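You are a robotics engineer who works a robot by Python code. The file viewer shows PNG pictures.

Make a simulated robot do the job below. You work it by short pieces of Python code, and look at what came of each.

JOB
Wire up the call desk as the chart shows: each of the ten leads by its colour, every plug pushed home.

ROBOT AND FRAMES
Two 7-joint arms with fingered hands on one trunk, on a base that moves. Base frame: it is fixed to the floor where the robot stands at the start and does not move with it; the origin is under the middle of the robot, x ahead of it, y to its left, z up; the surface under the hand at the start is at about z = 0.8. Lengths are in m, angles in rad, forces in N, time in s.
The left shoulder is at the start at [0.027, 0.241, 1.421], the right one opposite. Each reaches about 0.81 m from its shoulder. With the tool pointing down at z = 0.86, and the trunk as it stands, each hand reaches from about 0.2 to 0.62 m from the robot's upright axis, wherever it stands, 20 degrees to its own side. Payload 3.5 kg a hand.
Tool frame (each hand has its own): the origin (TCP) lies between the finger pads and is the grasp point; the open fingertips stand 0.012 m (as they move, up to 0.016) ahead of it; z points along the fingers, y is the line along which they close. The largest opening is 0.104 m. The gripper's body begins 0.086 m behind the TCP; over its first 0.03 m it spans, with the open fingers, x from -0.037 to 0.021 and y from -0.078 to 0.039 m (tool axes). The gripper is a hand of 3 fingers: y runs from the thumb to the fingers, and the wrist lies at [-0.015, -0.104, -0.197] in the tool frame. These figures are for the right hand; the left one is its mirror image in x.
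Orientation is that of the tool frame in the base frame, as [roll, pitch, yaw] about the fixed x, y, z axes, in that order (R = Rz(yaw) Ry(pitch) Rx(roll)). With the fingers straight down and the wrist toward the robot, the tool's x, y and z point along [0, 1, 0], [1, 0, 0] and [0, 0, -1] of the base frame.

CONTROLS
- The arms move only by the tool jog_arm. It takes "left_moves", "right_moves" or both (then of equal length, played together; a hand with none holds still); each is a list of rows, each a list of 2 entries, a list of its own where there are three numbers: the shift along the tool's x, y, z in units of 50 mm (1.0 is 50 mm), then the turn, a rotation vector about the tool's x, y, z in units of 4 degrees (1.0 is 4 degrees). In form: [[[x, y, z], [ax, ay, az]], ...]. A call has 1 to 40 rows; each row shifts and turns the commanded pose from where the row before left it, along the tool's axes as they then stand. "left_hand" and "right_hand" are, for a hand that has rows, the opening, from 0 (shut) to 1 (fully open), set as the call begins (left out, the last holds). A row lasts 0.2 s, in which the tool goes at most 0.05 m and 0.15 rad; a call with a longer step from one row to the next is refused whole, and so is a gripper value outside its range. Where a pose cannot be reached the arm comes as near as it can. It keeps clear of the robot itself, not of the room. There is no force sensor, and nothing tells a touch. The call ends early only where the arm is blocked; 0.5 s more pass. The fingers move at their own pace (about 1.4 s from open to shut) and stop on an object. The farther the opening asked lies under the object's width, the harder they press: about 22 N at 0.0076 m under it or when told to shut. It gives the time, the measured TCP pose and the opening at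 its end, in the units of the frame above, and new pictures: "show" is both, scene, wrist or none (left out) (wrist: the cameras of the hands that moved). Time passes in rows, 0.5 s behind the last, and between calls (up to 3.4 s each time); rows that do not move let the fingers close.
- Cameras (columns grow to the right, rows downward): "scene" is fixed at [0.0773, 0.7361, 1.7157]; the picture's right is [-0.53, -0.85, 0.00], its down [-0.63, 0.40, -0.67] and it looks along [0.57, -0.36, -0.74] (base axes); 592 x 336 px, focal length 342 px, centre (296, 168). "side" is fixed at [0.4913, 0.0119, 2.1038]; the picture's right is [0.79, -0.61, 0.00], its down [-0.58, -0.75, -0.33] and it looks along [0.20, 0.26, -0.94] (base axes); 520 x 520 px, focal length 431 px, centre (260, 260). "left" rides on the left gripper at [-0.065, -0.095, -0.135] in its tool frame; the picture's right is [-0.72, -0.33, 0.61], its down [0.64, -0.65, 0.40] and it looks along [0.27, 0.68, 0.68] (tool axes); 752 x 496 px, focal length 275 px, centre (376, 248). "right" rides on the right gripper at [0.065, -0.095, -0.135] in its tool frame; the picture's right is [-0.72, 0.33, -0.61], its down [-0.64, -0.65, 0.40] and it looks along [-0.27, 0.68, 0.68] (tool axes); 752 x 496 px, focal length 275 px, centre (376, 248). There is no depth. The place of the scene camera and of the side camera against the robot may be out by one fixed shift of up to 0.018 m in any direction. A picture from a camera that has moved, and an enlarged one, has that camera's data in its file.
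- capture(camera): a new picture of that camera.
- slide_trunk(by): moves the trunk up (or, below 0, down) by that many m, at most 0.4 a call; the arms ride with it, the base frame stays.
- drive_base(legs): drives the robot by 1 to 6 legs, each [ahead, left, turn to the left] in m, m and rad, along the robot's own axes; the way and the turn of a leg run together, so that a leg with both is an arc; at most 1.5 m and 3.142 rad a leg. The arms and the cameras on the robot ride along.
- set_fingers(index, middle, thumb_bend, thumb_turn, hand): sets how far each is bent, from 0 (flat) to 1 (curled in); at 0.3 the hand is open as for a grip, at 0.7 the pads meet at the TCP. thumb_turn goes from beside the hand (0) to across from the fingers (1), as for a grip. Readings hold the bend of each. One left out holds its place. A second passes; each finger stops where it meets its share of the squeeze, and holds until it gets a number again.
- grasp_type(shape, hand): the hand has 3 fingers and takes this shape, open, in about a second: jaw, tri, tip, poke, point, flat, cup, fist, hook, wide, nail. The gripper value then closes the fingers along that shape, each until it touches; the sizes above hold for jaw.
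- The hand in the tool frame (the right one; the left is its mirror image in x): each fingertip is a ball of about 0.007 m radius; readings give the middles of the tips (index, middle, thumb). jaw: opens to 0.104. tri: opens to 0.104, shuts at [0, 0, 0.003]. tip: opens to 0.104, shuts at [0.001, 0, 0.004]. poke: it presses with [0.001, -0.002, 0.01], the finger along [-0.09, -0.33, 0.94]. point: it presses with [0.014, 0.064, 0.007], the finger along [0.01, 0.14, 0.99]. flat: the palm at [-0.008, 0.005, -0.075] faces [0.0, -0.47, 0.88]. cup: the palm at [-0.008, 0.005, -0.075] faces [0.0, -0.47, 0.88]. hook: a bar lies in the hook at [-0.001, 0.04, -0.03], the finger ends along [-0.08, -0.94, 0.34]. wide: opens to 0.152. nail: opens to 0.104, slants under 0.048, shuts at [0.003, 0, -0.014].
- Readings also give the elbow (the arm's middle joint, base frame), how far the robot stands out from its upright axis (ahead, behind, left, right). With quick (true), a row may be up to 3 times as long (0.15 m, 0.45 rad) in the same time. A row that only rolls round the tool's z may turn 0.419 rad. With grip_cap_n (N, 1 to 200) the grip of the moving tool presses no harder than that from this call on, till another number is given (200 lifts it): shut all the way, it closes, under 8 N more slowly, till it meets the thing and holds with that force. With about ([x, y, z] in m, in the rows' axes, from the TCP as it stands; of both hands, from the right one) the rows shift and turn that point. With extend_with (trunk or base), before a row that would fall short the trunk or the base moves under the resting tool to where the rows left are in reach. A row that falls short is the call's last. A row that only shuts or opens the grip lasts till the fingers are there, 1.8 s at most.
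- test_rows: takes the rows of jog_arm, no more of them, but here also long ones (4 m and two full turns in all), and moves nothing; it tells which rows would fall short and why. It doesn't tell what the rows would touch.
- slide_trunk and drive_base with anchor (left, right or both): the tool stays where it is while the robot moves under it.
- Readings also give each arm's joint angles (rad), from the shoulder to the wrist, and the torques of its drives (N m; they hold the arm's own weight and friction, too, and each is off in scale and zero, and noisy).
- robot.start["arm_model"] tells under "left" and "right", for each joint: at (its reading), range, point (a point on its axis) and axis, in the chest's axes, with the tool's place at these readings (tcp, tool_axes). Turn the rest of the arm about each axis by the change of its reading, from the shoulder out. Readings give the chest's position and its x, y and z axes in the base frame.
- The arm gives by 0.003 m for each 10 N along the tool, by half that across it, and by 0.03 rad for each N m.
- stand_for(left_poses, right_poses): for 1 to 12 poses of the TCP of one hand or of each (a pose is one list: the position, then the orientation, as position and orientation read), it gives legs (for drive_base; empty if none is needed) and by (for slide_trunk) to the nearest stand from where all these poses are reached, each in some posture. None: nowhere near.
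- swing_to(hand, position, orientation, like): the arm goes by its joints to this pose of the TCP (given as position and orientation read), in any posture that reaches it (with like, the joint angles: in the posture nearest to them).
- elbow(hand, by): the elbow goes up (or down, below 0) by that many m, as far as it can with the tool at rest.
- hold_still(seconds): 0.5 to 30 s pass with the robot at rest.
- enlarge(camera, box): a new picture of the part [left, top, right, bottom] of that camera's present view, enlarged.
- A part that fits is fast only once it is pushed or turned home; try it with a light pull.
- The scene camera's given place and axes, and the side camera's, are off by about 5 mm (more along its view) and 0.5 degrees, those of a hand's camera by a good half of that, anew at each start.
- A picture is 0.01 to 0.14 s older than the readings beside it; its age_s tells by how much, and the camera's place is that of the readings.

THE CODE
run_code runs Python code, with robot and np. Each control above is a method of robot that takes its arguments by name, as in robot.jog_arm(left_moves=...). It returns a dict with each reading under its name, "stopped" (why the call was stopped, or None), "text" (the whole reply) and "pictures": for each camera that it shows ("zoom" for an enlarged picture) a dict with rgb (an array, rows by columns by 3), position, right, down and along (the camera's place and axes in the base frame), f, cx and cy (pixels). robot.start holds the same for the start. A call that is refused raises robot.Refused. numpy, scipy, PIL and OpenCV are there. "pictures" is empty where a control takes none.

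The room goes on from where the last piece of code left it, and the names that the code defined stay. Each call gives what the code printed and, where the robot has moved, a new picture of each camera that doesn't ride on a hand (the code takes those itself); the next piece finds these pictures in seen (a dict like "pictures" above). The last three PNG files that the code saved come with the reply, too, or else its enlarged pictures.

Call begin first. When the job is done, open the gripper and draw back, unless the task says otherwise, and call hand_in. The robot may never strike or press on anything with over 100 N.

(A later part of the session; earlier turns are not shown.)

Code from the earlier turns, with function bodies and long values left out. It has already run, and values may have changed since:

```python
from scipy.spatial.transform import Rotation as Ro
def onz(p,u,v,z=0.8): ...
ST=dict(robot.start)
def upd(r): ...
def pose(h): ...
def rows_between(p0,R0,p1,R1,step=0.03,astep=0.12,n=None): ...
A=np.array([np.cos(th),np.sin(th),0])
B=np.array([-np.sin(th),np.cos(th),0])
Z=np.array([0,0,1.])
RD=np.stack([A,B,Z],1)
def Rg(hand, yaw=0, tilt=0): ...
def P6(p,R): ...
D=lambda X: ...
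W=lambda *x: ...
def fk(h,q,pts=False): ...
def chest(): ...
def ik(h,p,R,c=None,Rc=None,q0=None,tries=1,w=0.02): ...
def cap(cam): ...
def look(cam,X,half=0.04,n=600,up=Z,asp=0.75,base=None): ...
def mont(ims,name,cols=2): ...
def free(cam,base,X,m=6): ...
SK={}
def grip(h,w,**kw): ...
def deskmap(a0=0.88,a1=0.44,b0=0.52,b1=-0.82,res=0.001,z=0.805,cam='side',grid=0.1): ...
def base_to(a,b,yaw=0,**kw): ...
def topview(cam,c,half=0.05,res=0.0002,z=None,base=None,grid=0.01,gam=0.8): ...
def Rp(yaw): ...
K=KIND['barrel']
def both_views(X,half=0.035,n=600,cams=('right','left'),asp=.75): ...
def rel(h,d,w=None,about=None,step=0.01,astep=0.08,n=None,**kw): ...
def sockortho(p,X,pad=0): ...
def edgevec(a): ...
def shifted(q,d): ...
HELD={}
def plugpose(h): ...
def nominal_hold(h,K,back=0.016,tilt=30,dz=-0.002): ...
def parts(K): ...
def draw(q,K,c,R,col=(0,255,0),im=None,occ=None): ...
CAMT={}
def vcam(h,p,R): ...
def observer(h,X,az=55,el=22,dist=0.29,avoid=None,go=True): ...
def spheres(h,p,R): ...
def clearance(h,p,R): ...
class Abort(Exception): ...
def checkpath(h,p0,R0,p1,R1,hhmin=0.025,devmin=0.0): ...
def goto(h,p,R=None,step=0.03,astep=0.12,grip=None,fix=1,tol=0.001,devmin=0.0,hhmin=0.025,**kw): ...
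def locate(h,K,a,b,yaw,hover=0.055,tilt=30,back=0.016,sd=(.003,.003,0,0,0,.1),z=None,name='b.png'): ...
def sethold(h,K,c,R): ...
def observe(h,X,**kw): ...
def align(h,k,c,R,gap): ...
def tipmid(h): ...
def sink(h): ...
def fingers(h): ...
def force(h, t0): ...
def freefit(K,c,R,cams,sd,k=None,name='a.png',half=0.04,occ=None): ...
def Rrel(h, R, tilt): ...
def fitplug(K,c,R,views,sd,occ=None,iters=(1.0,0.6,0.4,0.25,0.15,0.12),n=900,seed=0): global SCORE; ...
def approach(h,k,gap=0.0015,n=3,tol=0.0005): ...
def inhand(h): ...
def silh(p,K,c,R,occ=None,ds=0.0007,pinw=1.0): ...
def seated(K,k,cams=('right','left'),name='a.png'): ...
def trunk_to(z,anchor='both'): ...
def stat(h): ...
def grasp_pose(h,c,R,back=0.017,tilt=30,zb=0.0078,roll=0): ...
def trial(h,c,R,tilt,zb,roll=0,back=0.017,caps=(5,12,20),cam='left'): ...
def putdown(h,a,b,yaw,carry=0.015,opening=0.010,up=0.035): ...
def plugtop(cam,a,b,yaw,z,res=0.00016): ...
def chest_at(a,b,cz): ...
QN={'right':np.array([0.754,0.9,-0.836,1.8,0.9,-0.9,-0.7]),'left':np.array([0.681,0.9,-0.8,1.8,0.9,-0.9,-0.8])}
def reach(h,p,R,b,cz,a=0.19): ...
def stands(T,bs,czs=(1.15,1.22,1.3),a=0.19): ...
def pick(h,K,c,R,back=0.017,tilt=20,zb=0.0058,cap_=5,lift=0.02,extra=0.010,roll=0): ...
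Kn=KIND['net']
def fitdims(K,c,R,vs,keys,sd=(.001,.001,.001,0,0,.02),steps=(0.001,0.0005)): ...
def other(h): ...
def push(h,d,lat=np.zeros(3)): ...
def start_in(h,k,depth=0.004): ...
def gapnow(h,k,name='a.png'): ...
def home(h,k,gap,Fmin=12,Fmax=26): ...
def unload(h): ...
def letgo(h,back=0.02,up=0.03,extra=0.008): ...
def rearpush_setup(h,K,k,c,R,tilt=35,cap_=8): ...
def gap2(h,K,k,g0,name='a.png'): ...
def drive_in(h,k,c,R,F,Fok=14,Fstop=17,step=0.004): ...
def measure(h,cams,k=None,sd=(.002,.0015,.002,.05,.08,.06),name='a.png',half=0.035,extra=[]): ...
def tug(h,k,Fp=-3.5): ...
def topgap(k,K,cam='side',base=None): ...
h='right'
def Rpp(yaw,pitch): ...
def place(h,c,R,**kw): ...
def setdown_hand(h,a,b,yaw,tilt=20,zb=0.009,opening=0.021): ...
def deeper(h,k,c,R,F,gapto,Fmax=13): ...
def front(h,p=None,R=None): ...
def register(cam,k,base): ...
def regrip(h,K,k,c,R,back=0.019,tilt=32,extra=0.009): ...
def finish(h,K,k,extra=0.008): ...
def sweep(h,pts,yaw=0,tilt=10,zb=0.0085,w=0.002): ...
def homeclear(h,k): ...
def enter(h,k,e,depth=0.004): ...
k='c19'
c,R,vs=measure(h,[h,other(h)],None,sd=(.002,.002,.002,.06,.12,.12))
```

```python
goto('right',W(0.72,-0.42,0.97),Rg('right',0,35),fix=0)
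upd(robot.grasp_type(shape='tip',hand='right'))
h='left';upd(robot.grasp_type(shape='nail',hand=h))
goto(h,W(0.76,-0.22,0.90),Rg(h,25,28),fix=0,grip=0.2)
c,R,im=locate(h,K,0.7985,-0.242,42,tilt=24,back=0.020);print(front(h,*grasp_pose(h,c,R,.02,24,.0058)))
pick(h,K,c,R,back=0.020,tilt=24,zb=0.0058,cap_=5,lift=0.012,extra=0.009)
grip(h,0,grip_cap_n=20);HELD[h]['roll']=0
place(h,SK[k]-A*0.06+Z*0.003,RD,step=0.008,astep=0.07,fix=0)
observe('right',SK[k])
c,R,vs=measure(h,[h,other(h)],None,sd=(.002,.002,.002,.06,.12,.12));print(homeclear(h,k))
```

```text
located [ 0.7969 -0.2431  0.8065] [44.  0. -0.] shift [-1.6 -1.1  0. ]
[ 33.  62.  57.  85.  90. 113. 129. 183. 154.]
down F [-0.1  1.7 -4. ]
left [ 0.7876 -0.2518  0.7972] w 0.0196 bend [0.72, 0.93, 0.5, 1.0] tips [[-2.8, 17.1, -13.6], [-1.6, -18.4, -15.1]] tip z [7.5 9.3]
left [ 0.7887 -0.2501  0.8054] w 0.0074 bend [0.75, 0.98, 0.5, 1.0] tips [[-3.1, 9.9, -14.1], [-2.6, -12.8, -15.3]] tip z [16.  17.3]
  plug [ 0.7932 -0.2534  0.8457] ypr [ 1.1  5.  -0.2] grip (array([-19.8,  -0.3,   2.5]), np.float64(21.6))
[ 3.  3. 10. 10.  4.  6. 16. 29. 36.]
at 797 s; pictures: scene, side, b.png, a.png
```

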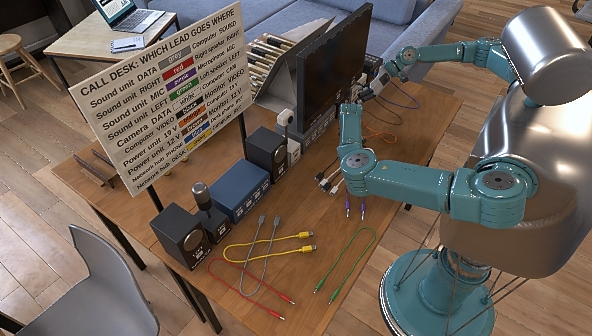

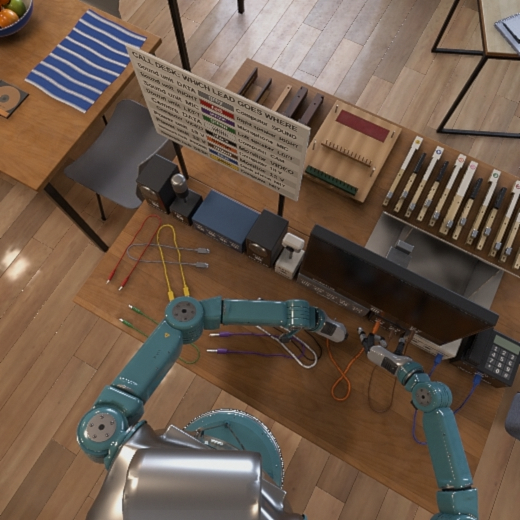

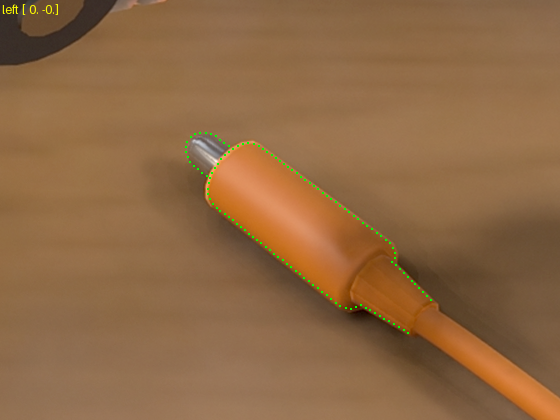

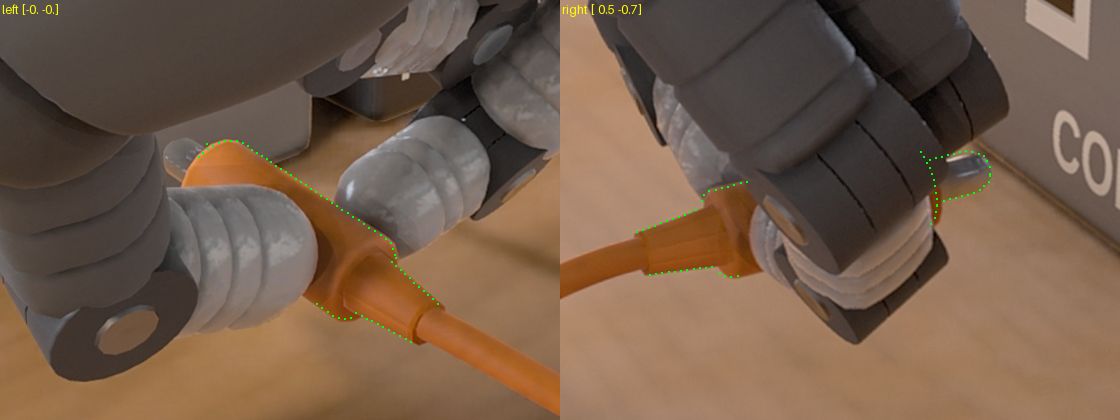

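```python
DONE={'P19':'barrel','pNET':'net','PHONE':'net','P12':'barrel','m12':'barrel'}
def obst(h,p,R,skip=()):
    P,r=spheres(h,p,R);Q=[SK[k]-A*d for k in DONE if k not in skip for d in(0.01,0.025,0.04)]
    Q+=[SK[k]-A*d-Z*z for k in DONE if k in('m12','mVIDEO') and k not in skip for d,z in((0.06,0.015),(0.08,0.04))]
    return (np.linalg.norm(P[:,None]-np.array(Q)[None],axis=2)-r[:,None]).min()-0.008
def _obs(h,X,az=55,el=22,dist=0.29,avoid=None,go=True):
    s=1 if h=='left' else -1;best=None
    Cc=X+dist*(np.cos(np.radians(el))*(-A*np.cos(np.radians(az))+s*B*np.sin(np.radians(az)))+Z*np.sin(np.radians(el)))
    avoid=X-A*0.03 if avoid is None else avoid
    for yaw in(-45,-30,-15,0,15,30):
        for tilt in(35,50,65):
            R=Rg(h,s*yaw,tilt);p=Cc-R@CAMT[h][0];vc=vcam(h,p,R)
            if D(p)[0]>0.80 or p[2]<0.89 or s*D(p-avoid)[1]<0.105 or obst(h,p,R)<0.008: continue
            if not all(free(h,vc,X+d,4) for d in[0*A,-A*.05,B*.04,-B*.04,Z*.025,-Z*.025]): continue
            q,e,m=ik(h,p,R)
            if e>0.01 or q[3]<0.4: continue
            sc=min(m,0.6)-0.15*np.linalg.norm(Ro.from_matrix(R.T@pose(h)[1]).as_rotvec())
            if best is None or sc>best[0]: best=(sc,p,R,yaw,tilt,m)
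    return best
def observe(h,X,opts=[(55,20,.33),(50,22,.35),(45,25,.36),(45,15,.36),(60,10,.36),(40,22,.38),(35,22,.38)],**kw):
    for az,el,dist in opts:
        b=_obs(h,X,az,el,dist,go=False,**kw)
        if b: goto(h,b[1],b[2],fix=0);return
    raise Abort('no observer pose')
print(obst('right',*pose('right')))
c,R,e=approach(h,k,gap=0.002)
if np.hypot(e[1],e[2])<0.0011:
    c,R,F=enter(h,k,e)
    c,R,F=drive_in(h,k,c,R,F,Fok=13,Fstop=17,step=0.003)
```

```text
0.023706590583245965
  tip [-5.5  0.4 -0.3] gap 14.5 ypr [-0.   0.6 -0.1] grip [-20.7  -0.1   2.4] reg 0.32 0.38
  tip [-2.7 -0.2  1.2] gap 11.7 ypr [0.7 0.9 0. ] grip [-20.4   0.8   1.4] reg 0.35 0.33
  tip [-2.   0.9  0.2] gap 11.0 ypr [0.3 1.2 0.1] grip [-19.7   1.    2.9] reg 0.30 0.35
  tip [-2.2  0.2  0.1] gap 11.2 ypr [ 0.4  0.1 -0.1] grip [-20.6   1.2   3.3] reg 0.31 0.34
 pushed 6.2 F [0.6 0.3 1.1] w 0.0063
  tip [ 1.3 -1.4 -0.8] gap 7.7 ypr [-0.8  0.8 -0.1] grip [-21.6  -1.    2.1] reg 0.32 0.32
 pushed 3.0 F [ 0.3 -0.6 -0.2] w 0.0058
  tip [2.2 0.6 0.1] gap 6.8 ypr [-0.3  1.1  0. ] grip [-20.7   0.7   2. ] reg 0.28 0.32
 pushed 3.0 F [0.5 2.4 0.7] w 0.0054
  tip [2.8 0.6 0.2] gap 6.2 ypr [-0.7  0.5  0. ] grip [-19.5   0.6   1.9] reg 0.27 0.32
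 pushed 3.0 F [2.7 2.  0.8] w 0.0053
  tip [3.8 0.2 0.1] gap 5.1 ypr [-2.2  1.3  0. ] grip [-20.9   0.8   1.3] reg 0.28 0.38
 pushed 3.0 F [4.5 0.9 3.1] w 0.0053
  tip [4.5 0.3 0.3] gap 4.5 ypr [-0.9 -2.8 -0. ] grip [-18.7  -0.2   1.8] reg 0.29 0.41
 pushed 3.0 F [5.1 0.1 1.7] w 0.0054
  tip [ 4.3 -0.2  0.3] gap 4.7 ypr [-1.7 -2.  -0. ] grip [-18.7   0.5   2.4] reg 0.30 0.41
 pushed 3.0 F [4.3 0.3 1.3] w 0.0058
  tip [4.3 0.3 0.2] gap 4.7 ypr [-2.1 -1.1 -0. ] grip [-18.7  -0.    1.1] reg 0.30 0.41
 pushed 3.0 F [ 6.2 -1.6  1.4] w 0.005
  tip [ 4.7  0.3 -0.3] gap 4.3 ypr [-2.7 -0.3 -0. ] grip [-18.5   0.6   1.6] reg 0.28 0.39
 pushed 3.0 F [ 5.9 -0.6  0.5] w 0.005
  tip [4.8 0.6 0.7] gap 4.2 ypr [-2.7  1.5  0. ] grip [-18.9  -0.1   2.1] reg 0.28 0.38
 pushed 3.0 F [ 7.7 -1.3  1.8] w 0.0058
  tip [5.3 0.4 0.7] gap 3.7 ypr [-2.2  0.4  0. ] grip [-18.5   0.1   0.9] reg 0.31 0.38
 pushed 3.0 F [ 8.1 -2.4  0.3] w 0.0058
  tip [5.3 0.5 0.8] gap 3.7 ypr [-1.   1.8  0. ] grip [-18.2   0.4   1.6] reg 0.31 0.36
 pushed 3.0 F [ 9.3 -2.4  0.7] w 0.0058
  tip [5.7 0.3 0.5] gap 3.3 ypr [-0.5  1.4  0. ] grip [-18.5   0.7   1.2] reg 0.30 0.36
 pushed 3.0 F [11.1 -0.2 -0.2] w 0.0053
  tip [7.  0.6 0.6] gap 2.0 ypr [-1.7 -0.4 -0. ] grip [-18.4   1.2   1.8] reg 0.31 0.38
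 pushed 3.0 F [8.3 1.5 1.3] w 0.0053
  tip [7.  0.4 0.8] gap 2.0 ypr [-1.8 -0.2 -0. ] grip [-18.3   1.1   1.8] reg 0.32 0.38
 pushed 3.0 F [12.3  1.4  1.2] w 0.0047
  tip [7.1 0.4 0.6] gap 1.9 ypr [-0.  -1.6 -0. ] grip [-17.9   0.9   2.2] reg 0.34 0.43
at 885 s; pictures: scene, side, b.png, a.png
```

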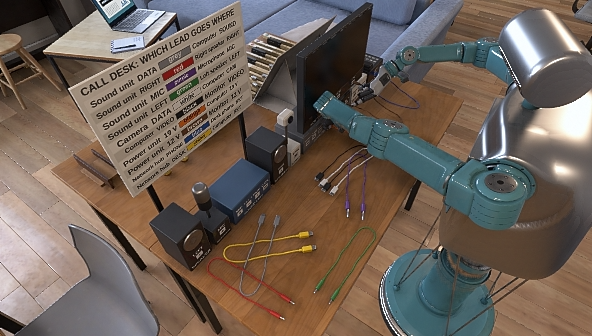

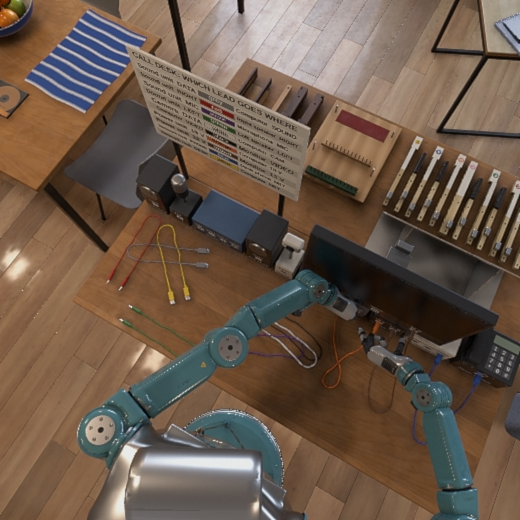

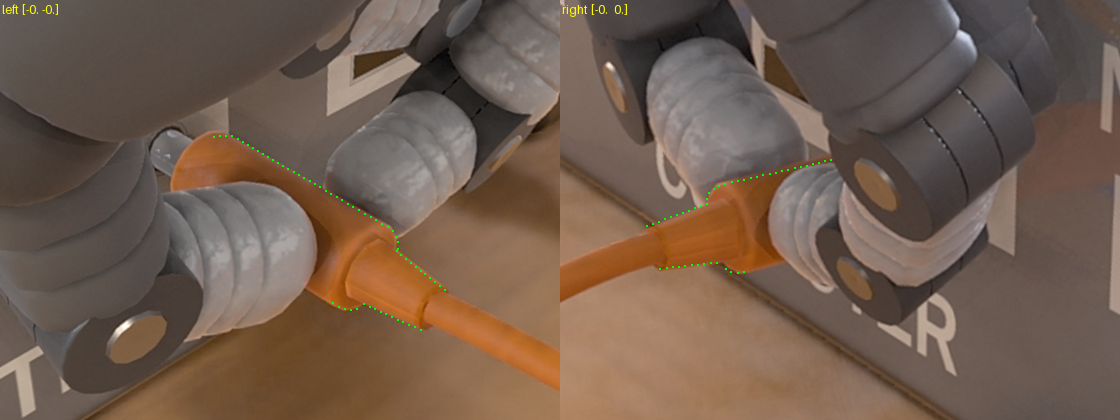

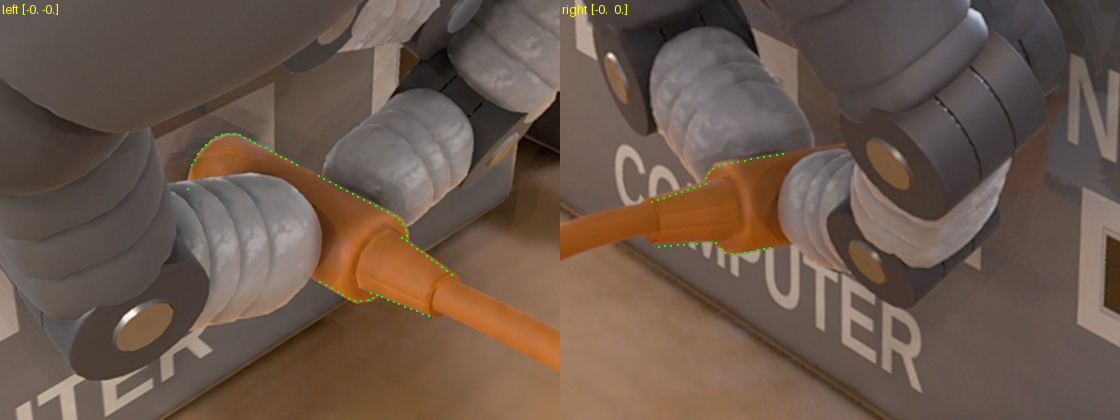

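```python
print(ST['left_joint angles'],D(ST['chest position']),front(h));stat(h)
print(robot.test_rows(left_moves=rows_between(*pose(h),pose(h)[0]+A*0.005,pose(h)[1],n=3))['text'])
```

```text
[1.548, -0.314, -2.012, 0.215, 2.52, -0.836, -1.51] [ 0.261  -0.168   1.1561] [ 2.  2.  8.  7.  1.  2. 11. 21. 29.]
left [ 0.8428 -0.2544  0.8317] w 0.0047 bend [0.75, 1.0, 0.5, 1.0] tips [[-2.8, 7.9, -13.7], [-3.2, -12.3, -15.2]] tip z [42.9 44.2]
every row is in reach
left fingertips at the last pose, as now bent (base frame): [[0.878, 0.085, 0.843], [0.873, 0.095, 0.89], [0.871, 0.105, 0.844]]
at 887 s; pictures: scene, side
```

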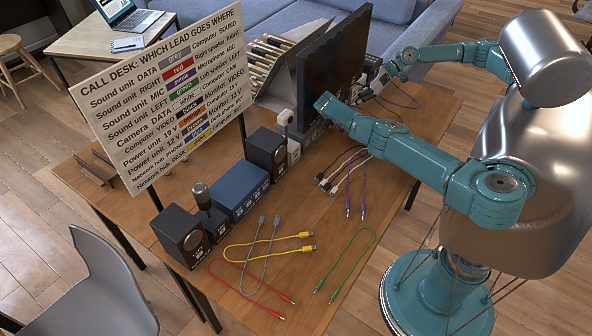

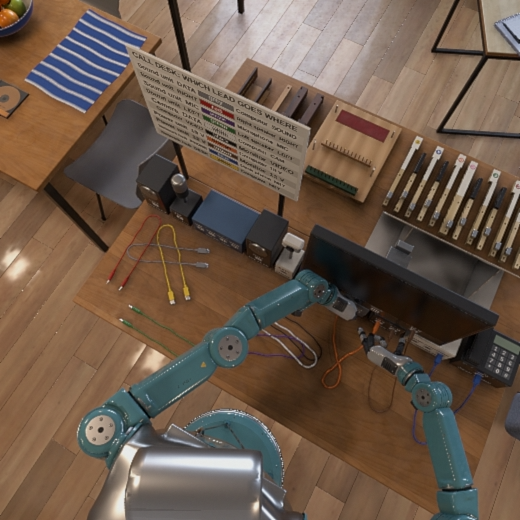

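```python
letgo(h,back=0.06,up=0.05,extra=0.007)
goto('right',W(0.70,-0.45,0.99),Rg('right',0,40),fix=0)
base_to(0.21,-0.33,anchor='both');print(ST['left_joint angles'])
upd(robot.grasp_type(shape='tip',hand=h));grip(h,K['W']+0.009)
goto(h,SK[k]-A*0.05+Z*0.04,Rg(h,0,32),fix=0,step=0.01)
observe('right',SK[k]);print(ST['left_joint angles'])
c,R=freefit(K,SK[k]-A*0.002,RD,[h,other(h)],(.002,.001,.001,0,.06,.06),k,half=0.035,occ=fingers(h),name='b.png')
c,R,F=regrip(h,K,k,c,R)
c,R,F=drive_in(h,k,c,R,F,Fok=13,Fstop=18,step=0.003)
```

```text
base at [ 0.2099 -0.3265] 1.1
[1.902, 0.501, -2.11, 1.548, 2.14, -0.457, -1.051]
[2.026, 0.403, -2.365, 1.6, 1.908, -0.086, -0.827]
plug [ 0.8533 -0.2528  0.8412] [-2.9 -0.5 -0. ] tip-socket [ 6.9  -0.07  0.11] shoulder [-2.09  0.39  0.19]
left [ 0.831  -0.2501  0.8443] w 0.0075 bend [0.67, 1.0, 0.67, 1.0] tips [[-1.2, 9.8, 4.2], [0.2, -10.0, 2.6]] tip z [39.2 41.1]
  tip [ 6.9 -1.   0.5] gap 2.1 ypr [-4.3  0.4 -0. ] grip [-21.1   1.9  -0.2] reg 0.48 0.47
 pushed 3.0 F [ 4.1 -0.8  0.6] w 0.0073
  tip [ 6.7 -1.   0.4] gap 2.3 ypr [-2.1  1.8  0. ] grip [-20.    0.9  -0.2] reg 0.48 0.42
 pushed 3.0 F [ 9.3 -0.9 -0.9] w 0.0072
  tip [ 6.9 -0.9  0.4] gap 2.1 ypr [-0.9  1.7  0. ] grip [-19.3   0.4  -0.6] reg 0.50 0.46
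 pushed 3.0 F [11.4 -0.6 -1.6] w 0.0077
  tip [ 8.8 -1.   0.4] gap 0.2 ypr [-2.   1.5  0. ] grip [-19.2   0.4  -0.2] reg 0.45 0.44
 pushed 3.0 F [16.   1.4 -1.8] w 0.0068
  tip [ 8.8 -0.9  0.5] gap 0.2 ypr [-2.   1.3  0. ] grip [-18.5   0.4  -0.9] reg 0.46 0.44
at 936 s; pictures: scene, side, b.png, a.png
```

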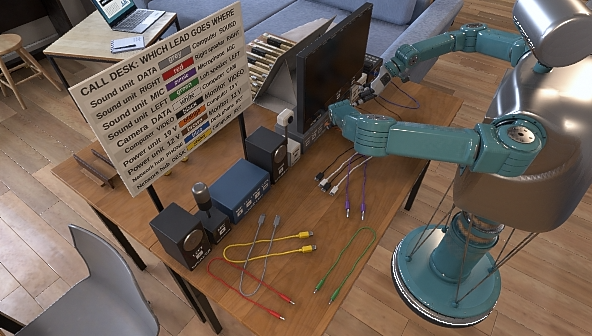

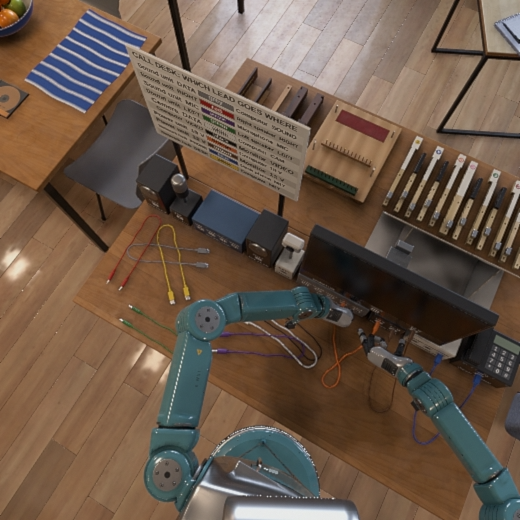

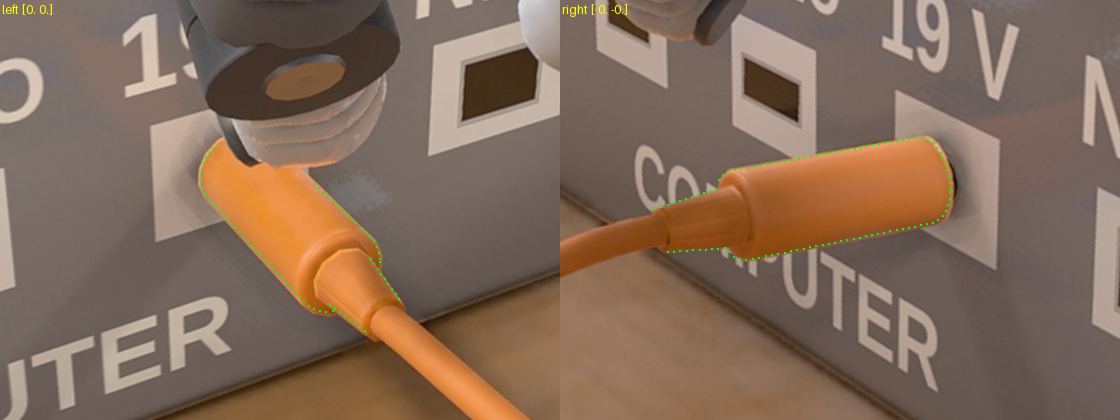

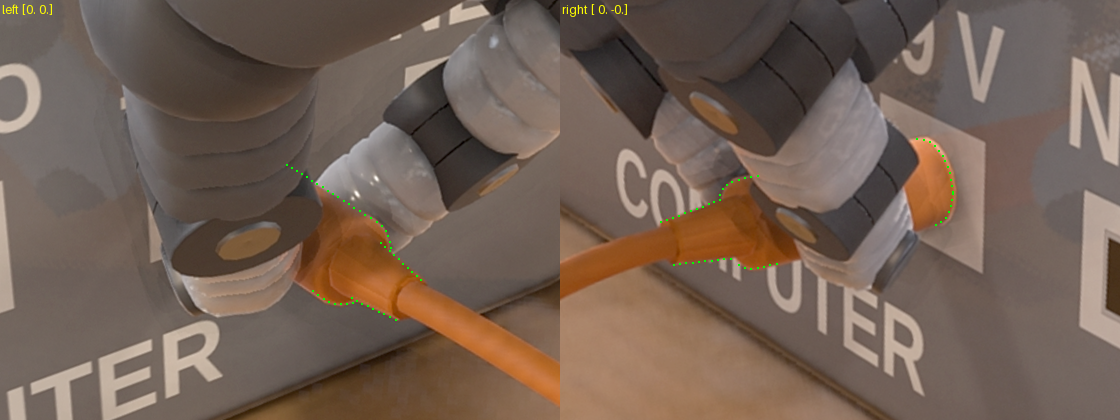

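```python
c,R=finish(h,K,k);DONE['c19']='barrel'
goto('right',W(0.66,-0.56,1.0),Rg('right',0,35),fix=0)
goto('left',W(0.66,-0.22,1.0),Rg('left',0,35),fix=0)
def relax(h):
    p,R=pose(h);q,e,m=ik(h,p,R,q0=QN[h])
    if np.abs(q-ST[h+'_joint angles']).max()>0.5 and e<0.01:
        upd(robot.swing_to(hand=h,position=list(map(float,p)),orientation=P6(p,R)[3:],like=list(map(float,q))))
    print(h,ST[h+'_joint angles'],D(ST[h+'_elbow']))
relax('left');relax('right')
goto('left',W(0.62,-0.36,1.05),Rg('left',-20,35),fix=0)
deskmap(a0=0.86,a1=0.54,b0=0.47,b1=0.13,res=0.0004).save('b.png')
deskmap(a0=0.80,a1=0.52,b0=0.08,b1=-0.42,res=0.0004).save('c.png')
```

```text
pushed 1.5 F [20.  -2.2 -3.9] w 0.0072
plug [ 0.8551 -0.2529  0.8412] [-2.1  1.1  0. ] tip-socket [1.89 0.23 0.15] shoulder [-0.21  0.31  0.11]
Traceback (most recent call last):
  File "code102", line 4, in <module>
    goto('left',W(0.66,-0.22,1.0),Rg('left',0,35),fix=0)
    ~~~~^^^^^^^^^^^^^^^^^^^^^^^^^^^^^^^^^^^^^^^^^^^^^^^^
  File "code29", line 29, in goto
    if not t.startswith('every row is in reach'): raise Abort(t[:500])
                                                  ^^^^^^^^^^^^^^^^^^^^
Abort: left hand would fall short: row 3, 4, 5, 6 (row 3: joint 3, 5 at its end (1 is at the shoulder); short by 0.021 m and 0.017 rad; another posture of the arm reaches the last pose; with extend_with the robot looks for a place from which the rows are in reach)
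left fingertips at the last pose, as now bent (base frame): [[0.703, 0.038, 0.996], [0.675, 0.049, 1.044], [0.689, 0.07, 0.998]]
at 953 s; pictures: scene, side, a.png
```

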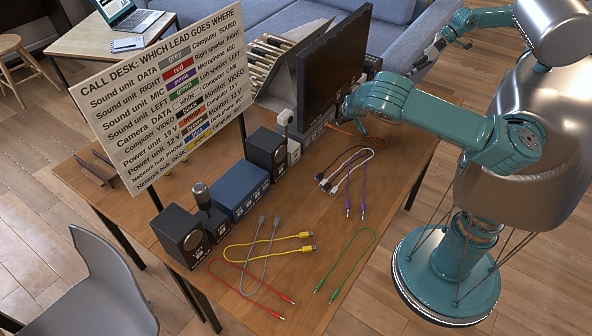

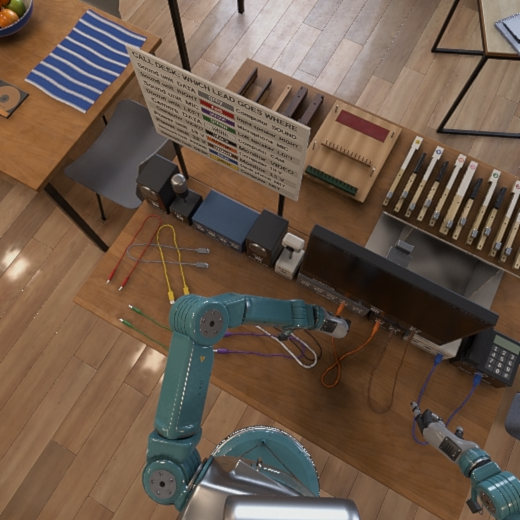

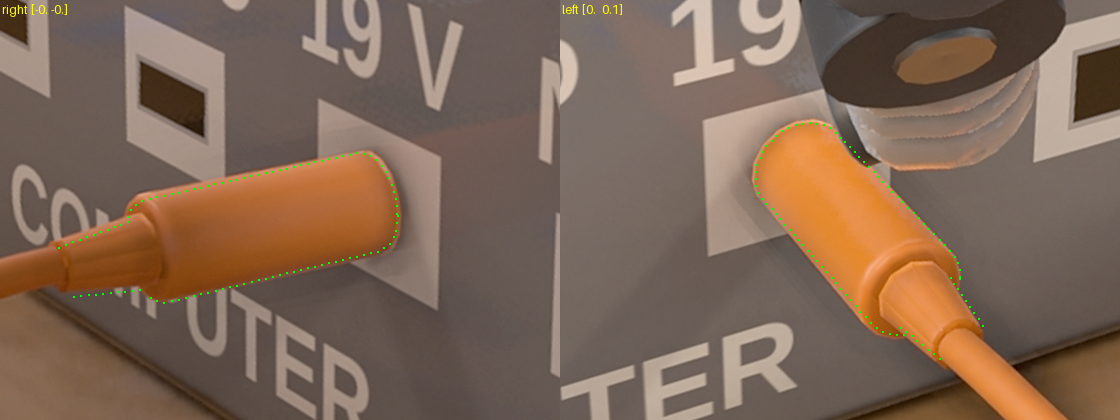

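```python
rel('left',-A*0.02+Z*0.01)
print(ST['left_joint angles'],D(ST['left_elbow']))
for i in range(2):
    r=upd(robot.elbow(hand='left',by=-0.12));print(ST['left_joint angles'],D(ST['left_elbow']));stat('left')
```

```text
[2.197, 0.335, -2.56, 1.782, 2.337, 0.103, -1.117] [0.5509 0.0059 1.2717]
[2.194, 0.361, -2.531, 1.789, 2.585, 0.08, -1.384] [0.554  0.0103 1.2688]
left [ 0.7709 -0.2527  0.8989] w 0.0187 bend [0.62, 0.93, 0.63, 1.0] tips [[-1.1, 17.1, 4.1], [-0.8, -18.5, 2.9]] tip z [94.  94.9]
[2.194, 0.361, -2.529, 1.789, 2.583, 0.08, -1.384] [0.554  0.0103 1.2688]
left [ 0.7706 -0.2527  0.8988] w 0.0187 bend [0.62, 0.93, 0.63, 1.0] tips [[-1.1, 17.1, 4.1], [-0.8, -18.5, 2.9]] tip z [93.9 94.8]
at 958 s; pictures: scene, side
```

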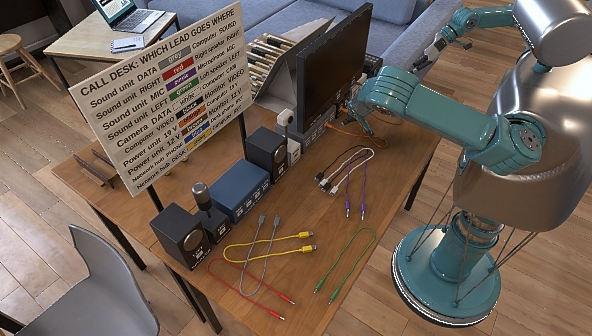

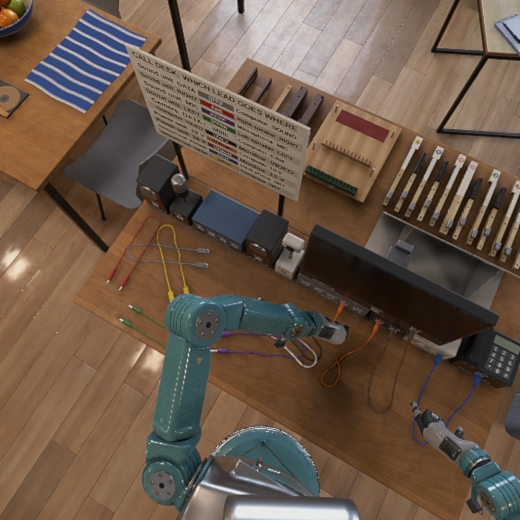

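```python
upd(robot.slide_trunk(by=0.15));stat('left');stat('right')
base_to(0.03,-0.30);stat('left')
p=W(0.50,-0.10,1.08);Rr=Rg('left',0,35);q,e,m=ik('left',p,Rr,q0=QN['left']);print(q,e)
# joint-space path check
c_,Rc_=chest();q0=np.array(ST['left_joint angles']);P=np.array([D(c_+Rc_@fk('left',q0+(q-q0)*s)[0]) for s in np.linspace(0,1,11)]);print(P.min(0),P.max(0))
if P[:,0].max()<0.76 and P[:,2].min()>0.92:
    upd(robot.swing_to(hand='left',position=list(map(float,p)),orientation=P6(p,Rr)[3:],like=list(map(float,q))));print(ST['left_joint angles'],ST['right_joint angles'])
    deskmap(a0=0.86,a1=0.54,b0=0.47,b1=0.13,res=0.0004).save('b.png')
    deskmap(a0=0.80,a1=0.52,b0=0.08,b1=-0.42,res=0.0004).save('c.png')
```

```text
left [ 0.7718 -0.2506  1.0489] w 0.0187 bend [0.62, 0.93, 0.63, 1.0] tips [[-1.1, 17.1, 4.1], [-0.8, -18.5, 2.9]] tip z [243.9 245. ]
right [ 0.6605 -0.5592  1.1471] w 0.094 bend [0.31, 0.93, 0.35, 0.97] tips [[-0.1, 56.1, 3.2], [-0.2, -58.6, 0.3]] tip z [343.2 346.3]
base at [ 0.0316 -0.3014] 1.2
left [ 0.5928 -0.2247  1.0491] w 0.0187 bend [0.62, 0.93, 0.63, 1.0] tips [[-1.1, 17.1, 4.1], [-0.8, -18.5, 2.9]] tip z [244.1 245.2]
[ 0.9143  1.0681 -0.932   2.0832  1.3372 -0.8604 -0.9313] 5.919667390310669e-05
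[ 0.5    -0.2269  1.0475] [ 0.5931 -0.1     1.08  ]
[0.901, 1.065, -0.913, 2.08, 1.344, -0.871, -0.944] [0.932, 1.276, -0.757, 2.182, 1.573, -0.939, -0.967]
at 973 s; pictures: scene, side, b.png, c.png
```

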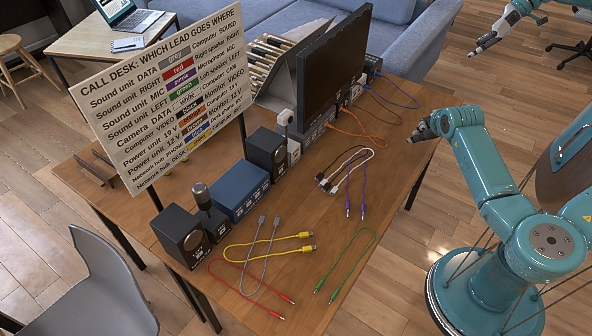

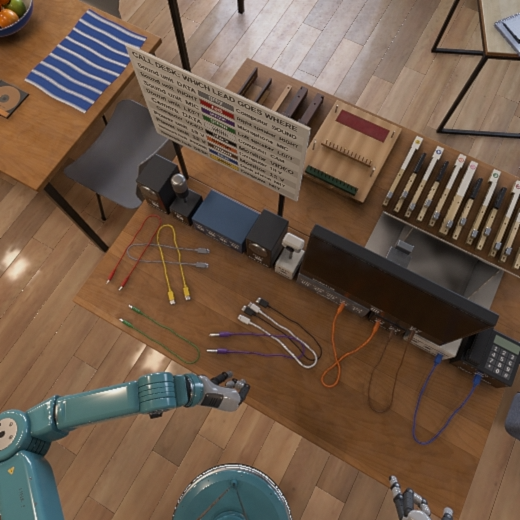

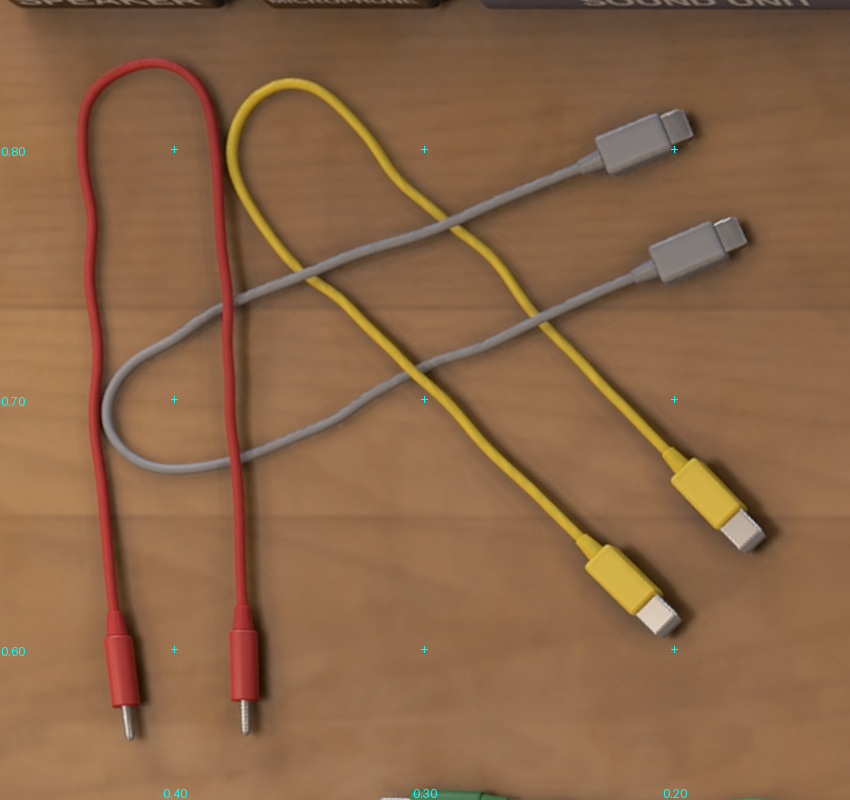

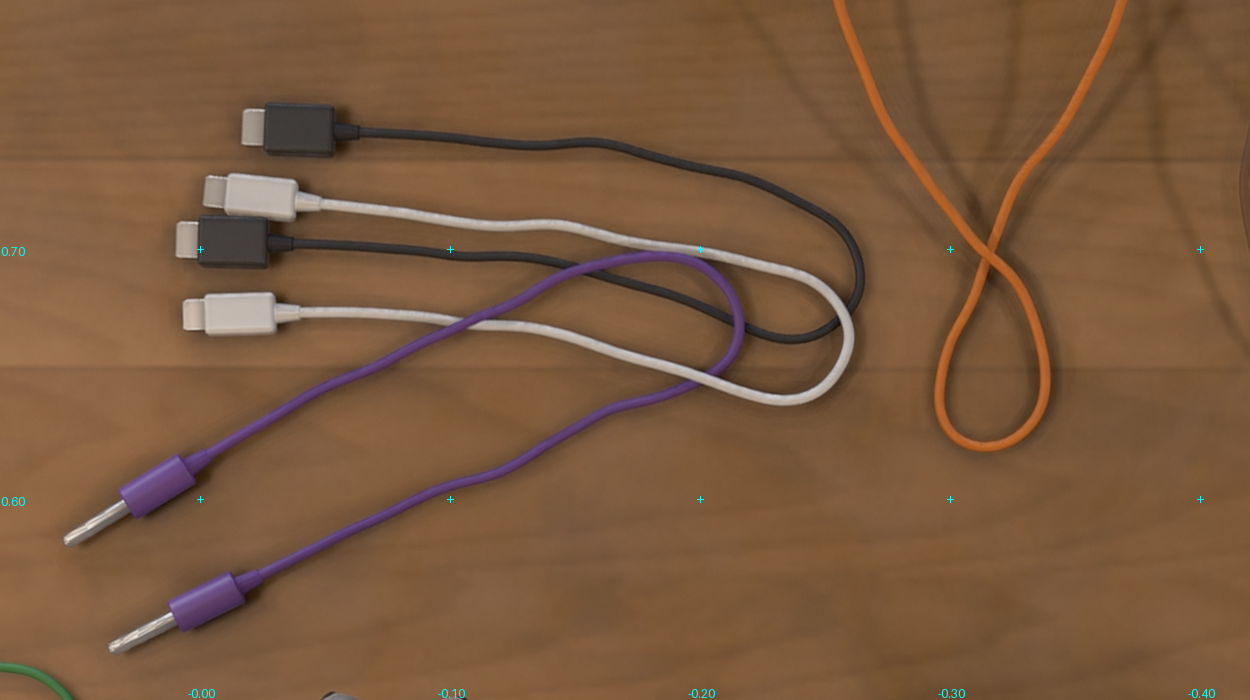

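```python
grip('right',0.025)
stands([('right',W(0.634,0.227,0.81),Rg('right',-137,25)),('right',W(0.66,0.22,1.35),Rg('right',-60,80)),('right',W(0.62,0.22,1.0),Rg('right',-100,45))],[0.3,0.4,0.5],(1.25,1.33),a=0.17)
```

```text
1.25 0.30:[0.07, 0.22, 0.19] | 0.40:[0.16, 0.21, 0.26] | 0.50:[0.29, 0.21, 0.22]
1.33 0.30:[-1, 0.23, 0.09] | 0.40:[0.3, 0.22, 0.23] | 0.50:[0.42, 0.18, 0.36]
at 977 s; pictures: scene, side
```

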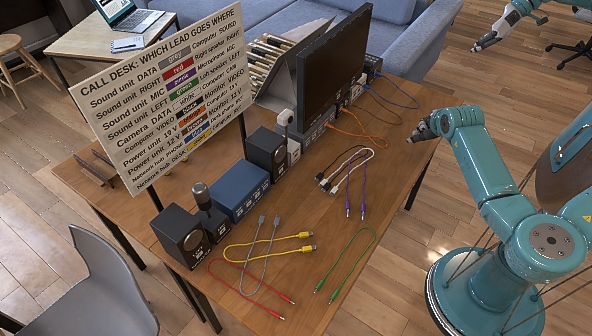

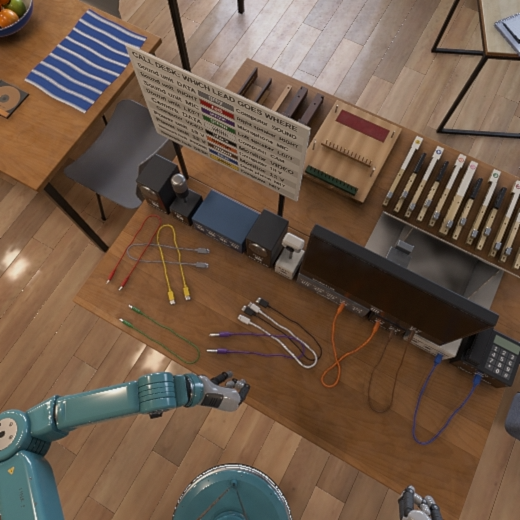

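```python
b_=cap('side');print('other table foot',D(onz(b_,107,250,0)),'corner',D(onz(b_,40,190,0.75)),'chair',D(onz(b_,65,175,0.85)),D(onz(b_,103,220,0.0)))
goto('right',W(0.50,-0.50,1.08),Rg('right',0,35),fix=0)
base_to(0.15,0.44)
h='right'
goto(h,W(0.62,0.22,0.95),Rg(h,-70,25),fix=0)
goto(h,W(0.63,0.22,0.90),Rg(h,-120,25),fix=0)
c,R,im=locate(h,Kn,0.619,0.2135,-137,tilt=25);print(ST['right_joint angles'])
```

```text
other table foot [0.7836 0.9011 0.    ] corner [0.7352 0.8538 0.75  ] chair [0.7988 0.7407 0.85  ] [0.9135 1.0216 0.    ]
base at [0.154 0.438] 0.6
located [0.616  0.2099 0.807 ] [-135.    0.    0.] shift [-3.  -3.6 -0. ]
[0.618, 0.072, -0.707, 1.199, -0.33, -1.864, 1.175]
at 988 s; pictures: scene, side, b.png
```

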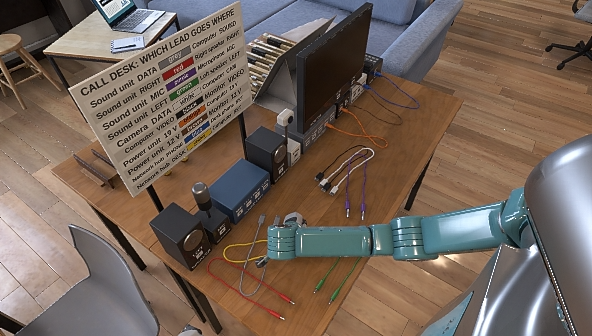

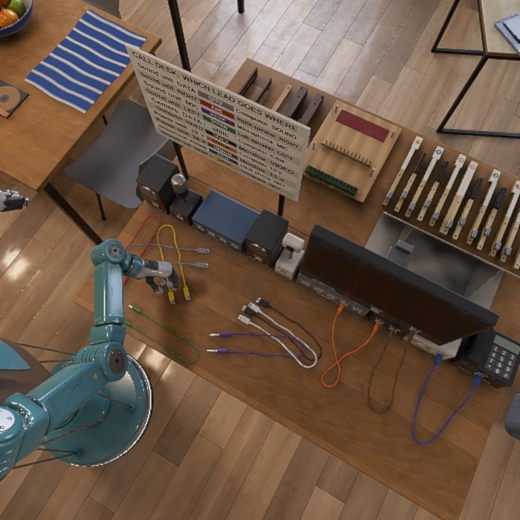

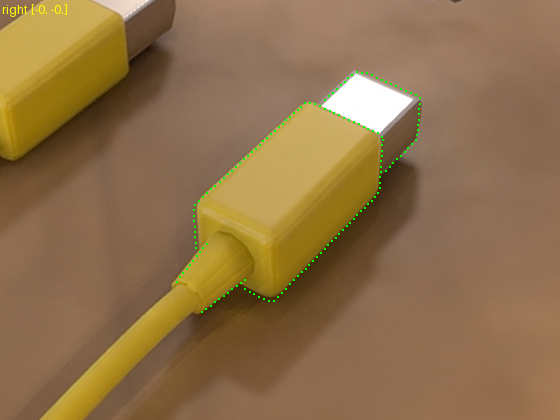

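```python
goto('left',W(0.63,0.60,1.0),Rg('left',-20,50),fix=0)
pick(h,Kn,c,R,back=0.019,tilt=25,zb=0.007,cap_=6,lift=0.03)
grip(h,0,grip_cap_n=15)
ims=[]
for p,y,pt in[((0.55,0.12,0.90),-120,0),((0.56,0.08,1.02),-90,20),((0.60,0.14,1.18),-60,45),((0.66,0.22,1.30),-40,55)]:
    place(h,W(p),Rpp(y,pt),step=0.008,astep=0.06,fix=0);ims.append(look('left',W(0.72,0.27,0.84),0.17,600,asp=.66))
stat(h);mont(ims,'a.png')
```

```text
down F [ 1.8  0.9 -4.6]
right [0.631  0.2234 0.8121] w 0.0223 bend [0.59, 0.93, 0.61, 1.0] tips [[0.0, 18.6, 3.7], [-0.9, -20.0, 3.1]] tip z [7.7 8.7]
right [0.6319 0.2229 0.8401] w 0.0092 bend [0.65, 0.98, 0.66, 1.0] tips [[1.2, 11.8, 3.8], [-0.3, -14.5, 3.0]] tip z [35.1 36.6]
Traceback (most recent call last):
  File "code107", line 7, in <module>
    place(h,W(p),Rpp(y,pt),step=0.008,astep=0.06,fix=0);ims.append(look('left',W(0.72,0.27,0.84),0.17,600,asp=.66))
    ~~~~~^^^^^^^^^^^^^^^^^^^^^^^^^^^^^^^^^^^^^^^^^^^^^^
  File "code82", line 7, in place
    return goto(h,c-Rt@HELD[h]['c'],Rt,**kw)
  File "code29", line 29, in goto
    if not t.startswith('every row is in reach'): raise Abort(t[:500])
                                                  ^^^^^^^^^^^^^^^^^^^^
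Abort: right hand would fall short: row 2 (row 2: joint 4 at its end (1 is at the shoulder); short by 0.008 m and 0.017 rad; another posture of the arm reaches the last pose; with extend_with the robot looks for a place from which the rows are in reach)
right fingertips at the last pose, as now bent (base frame): [[0.515, 0.476, 1.288], [0.453, 0.48, 1.307], [0.506, 0.453, 1.288]]
at 1010 s; pictures: scene, side, 2226_zoom.png, 2230_zoom.png, 2234_zoom.png
```

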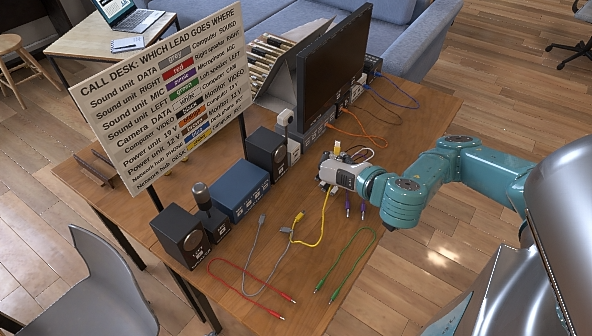

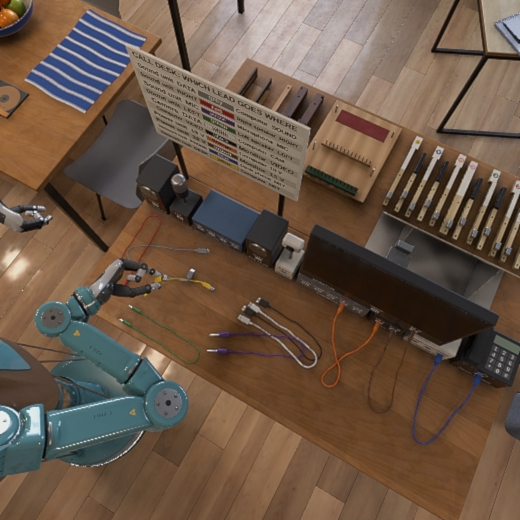

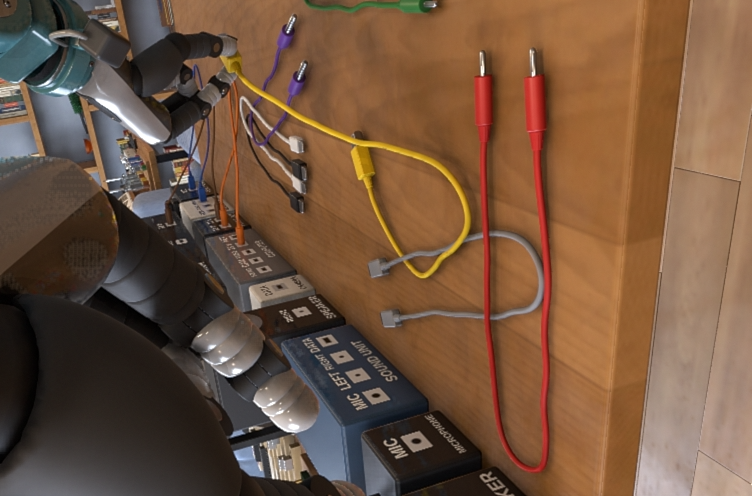

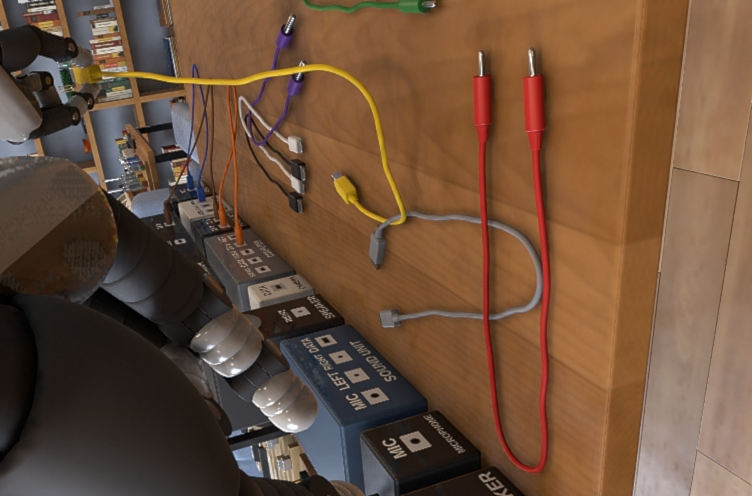

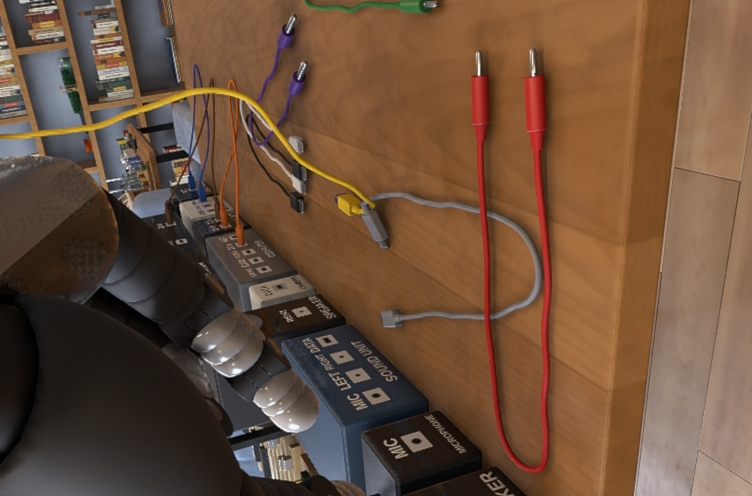

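```python
ims=[]
for p,y,pt in[((0.68,0.15,1.24),-50,40),((0.71,0.19,1.31),-40,40),((0.72,0.20,1.36),-30,45),((0.72,0.19,1.41),-30,45)]:
    place(h,W(p),Rpp(y,pt),step=0.006,astep=0.06,fix=0);ims.append(look('left',W(0.70,0.22,0.85),0.12,600,asp=.66))
stat(h);mont(ims,'a.png')
```

```text
right [0.7033 0.1997 1.4005] w 0.0069 bend [0.66, 1.0, 0.67, 1.0] tips [[6.3, 10.4, 4.4], [-0.2, -11.9, 3.6]] tip z [592.2 598.3]
at 1025 s; pictures: scene, side, a.png
```

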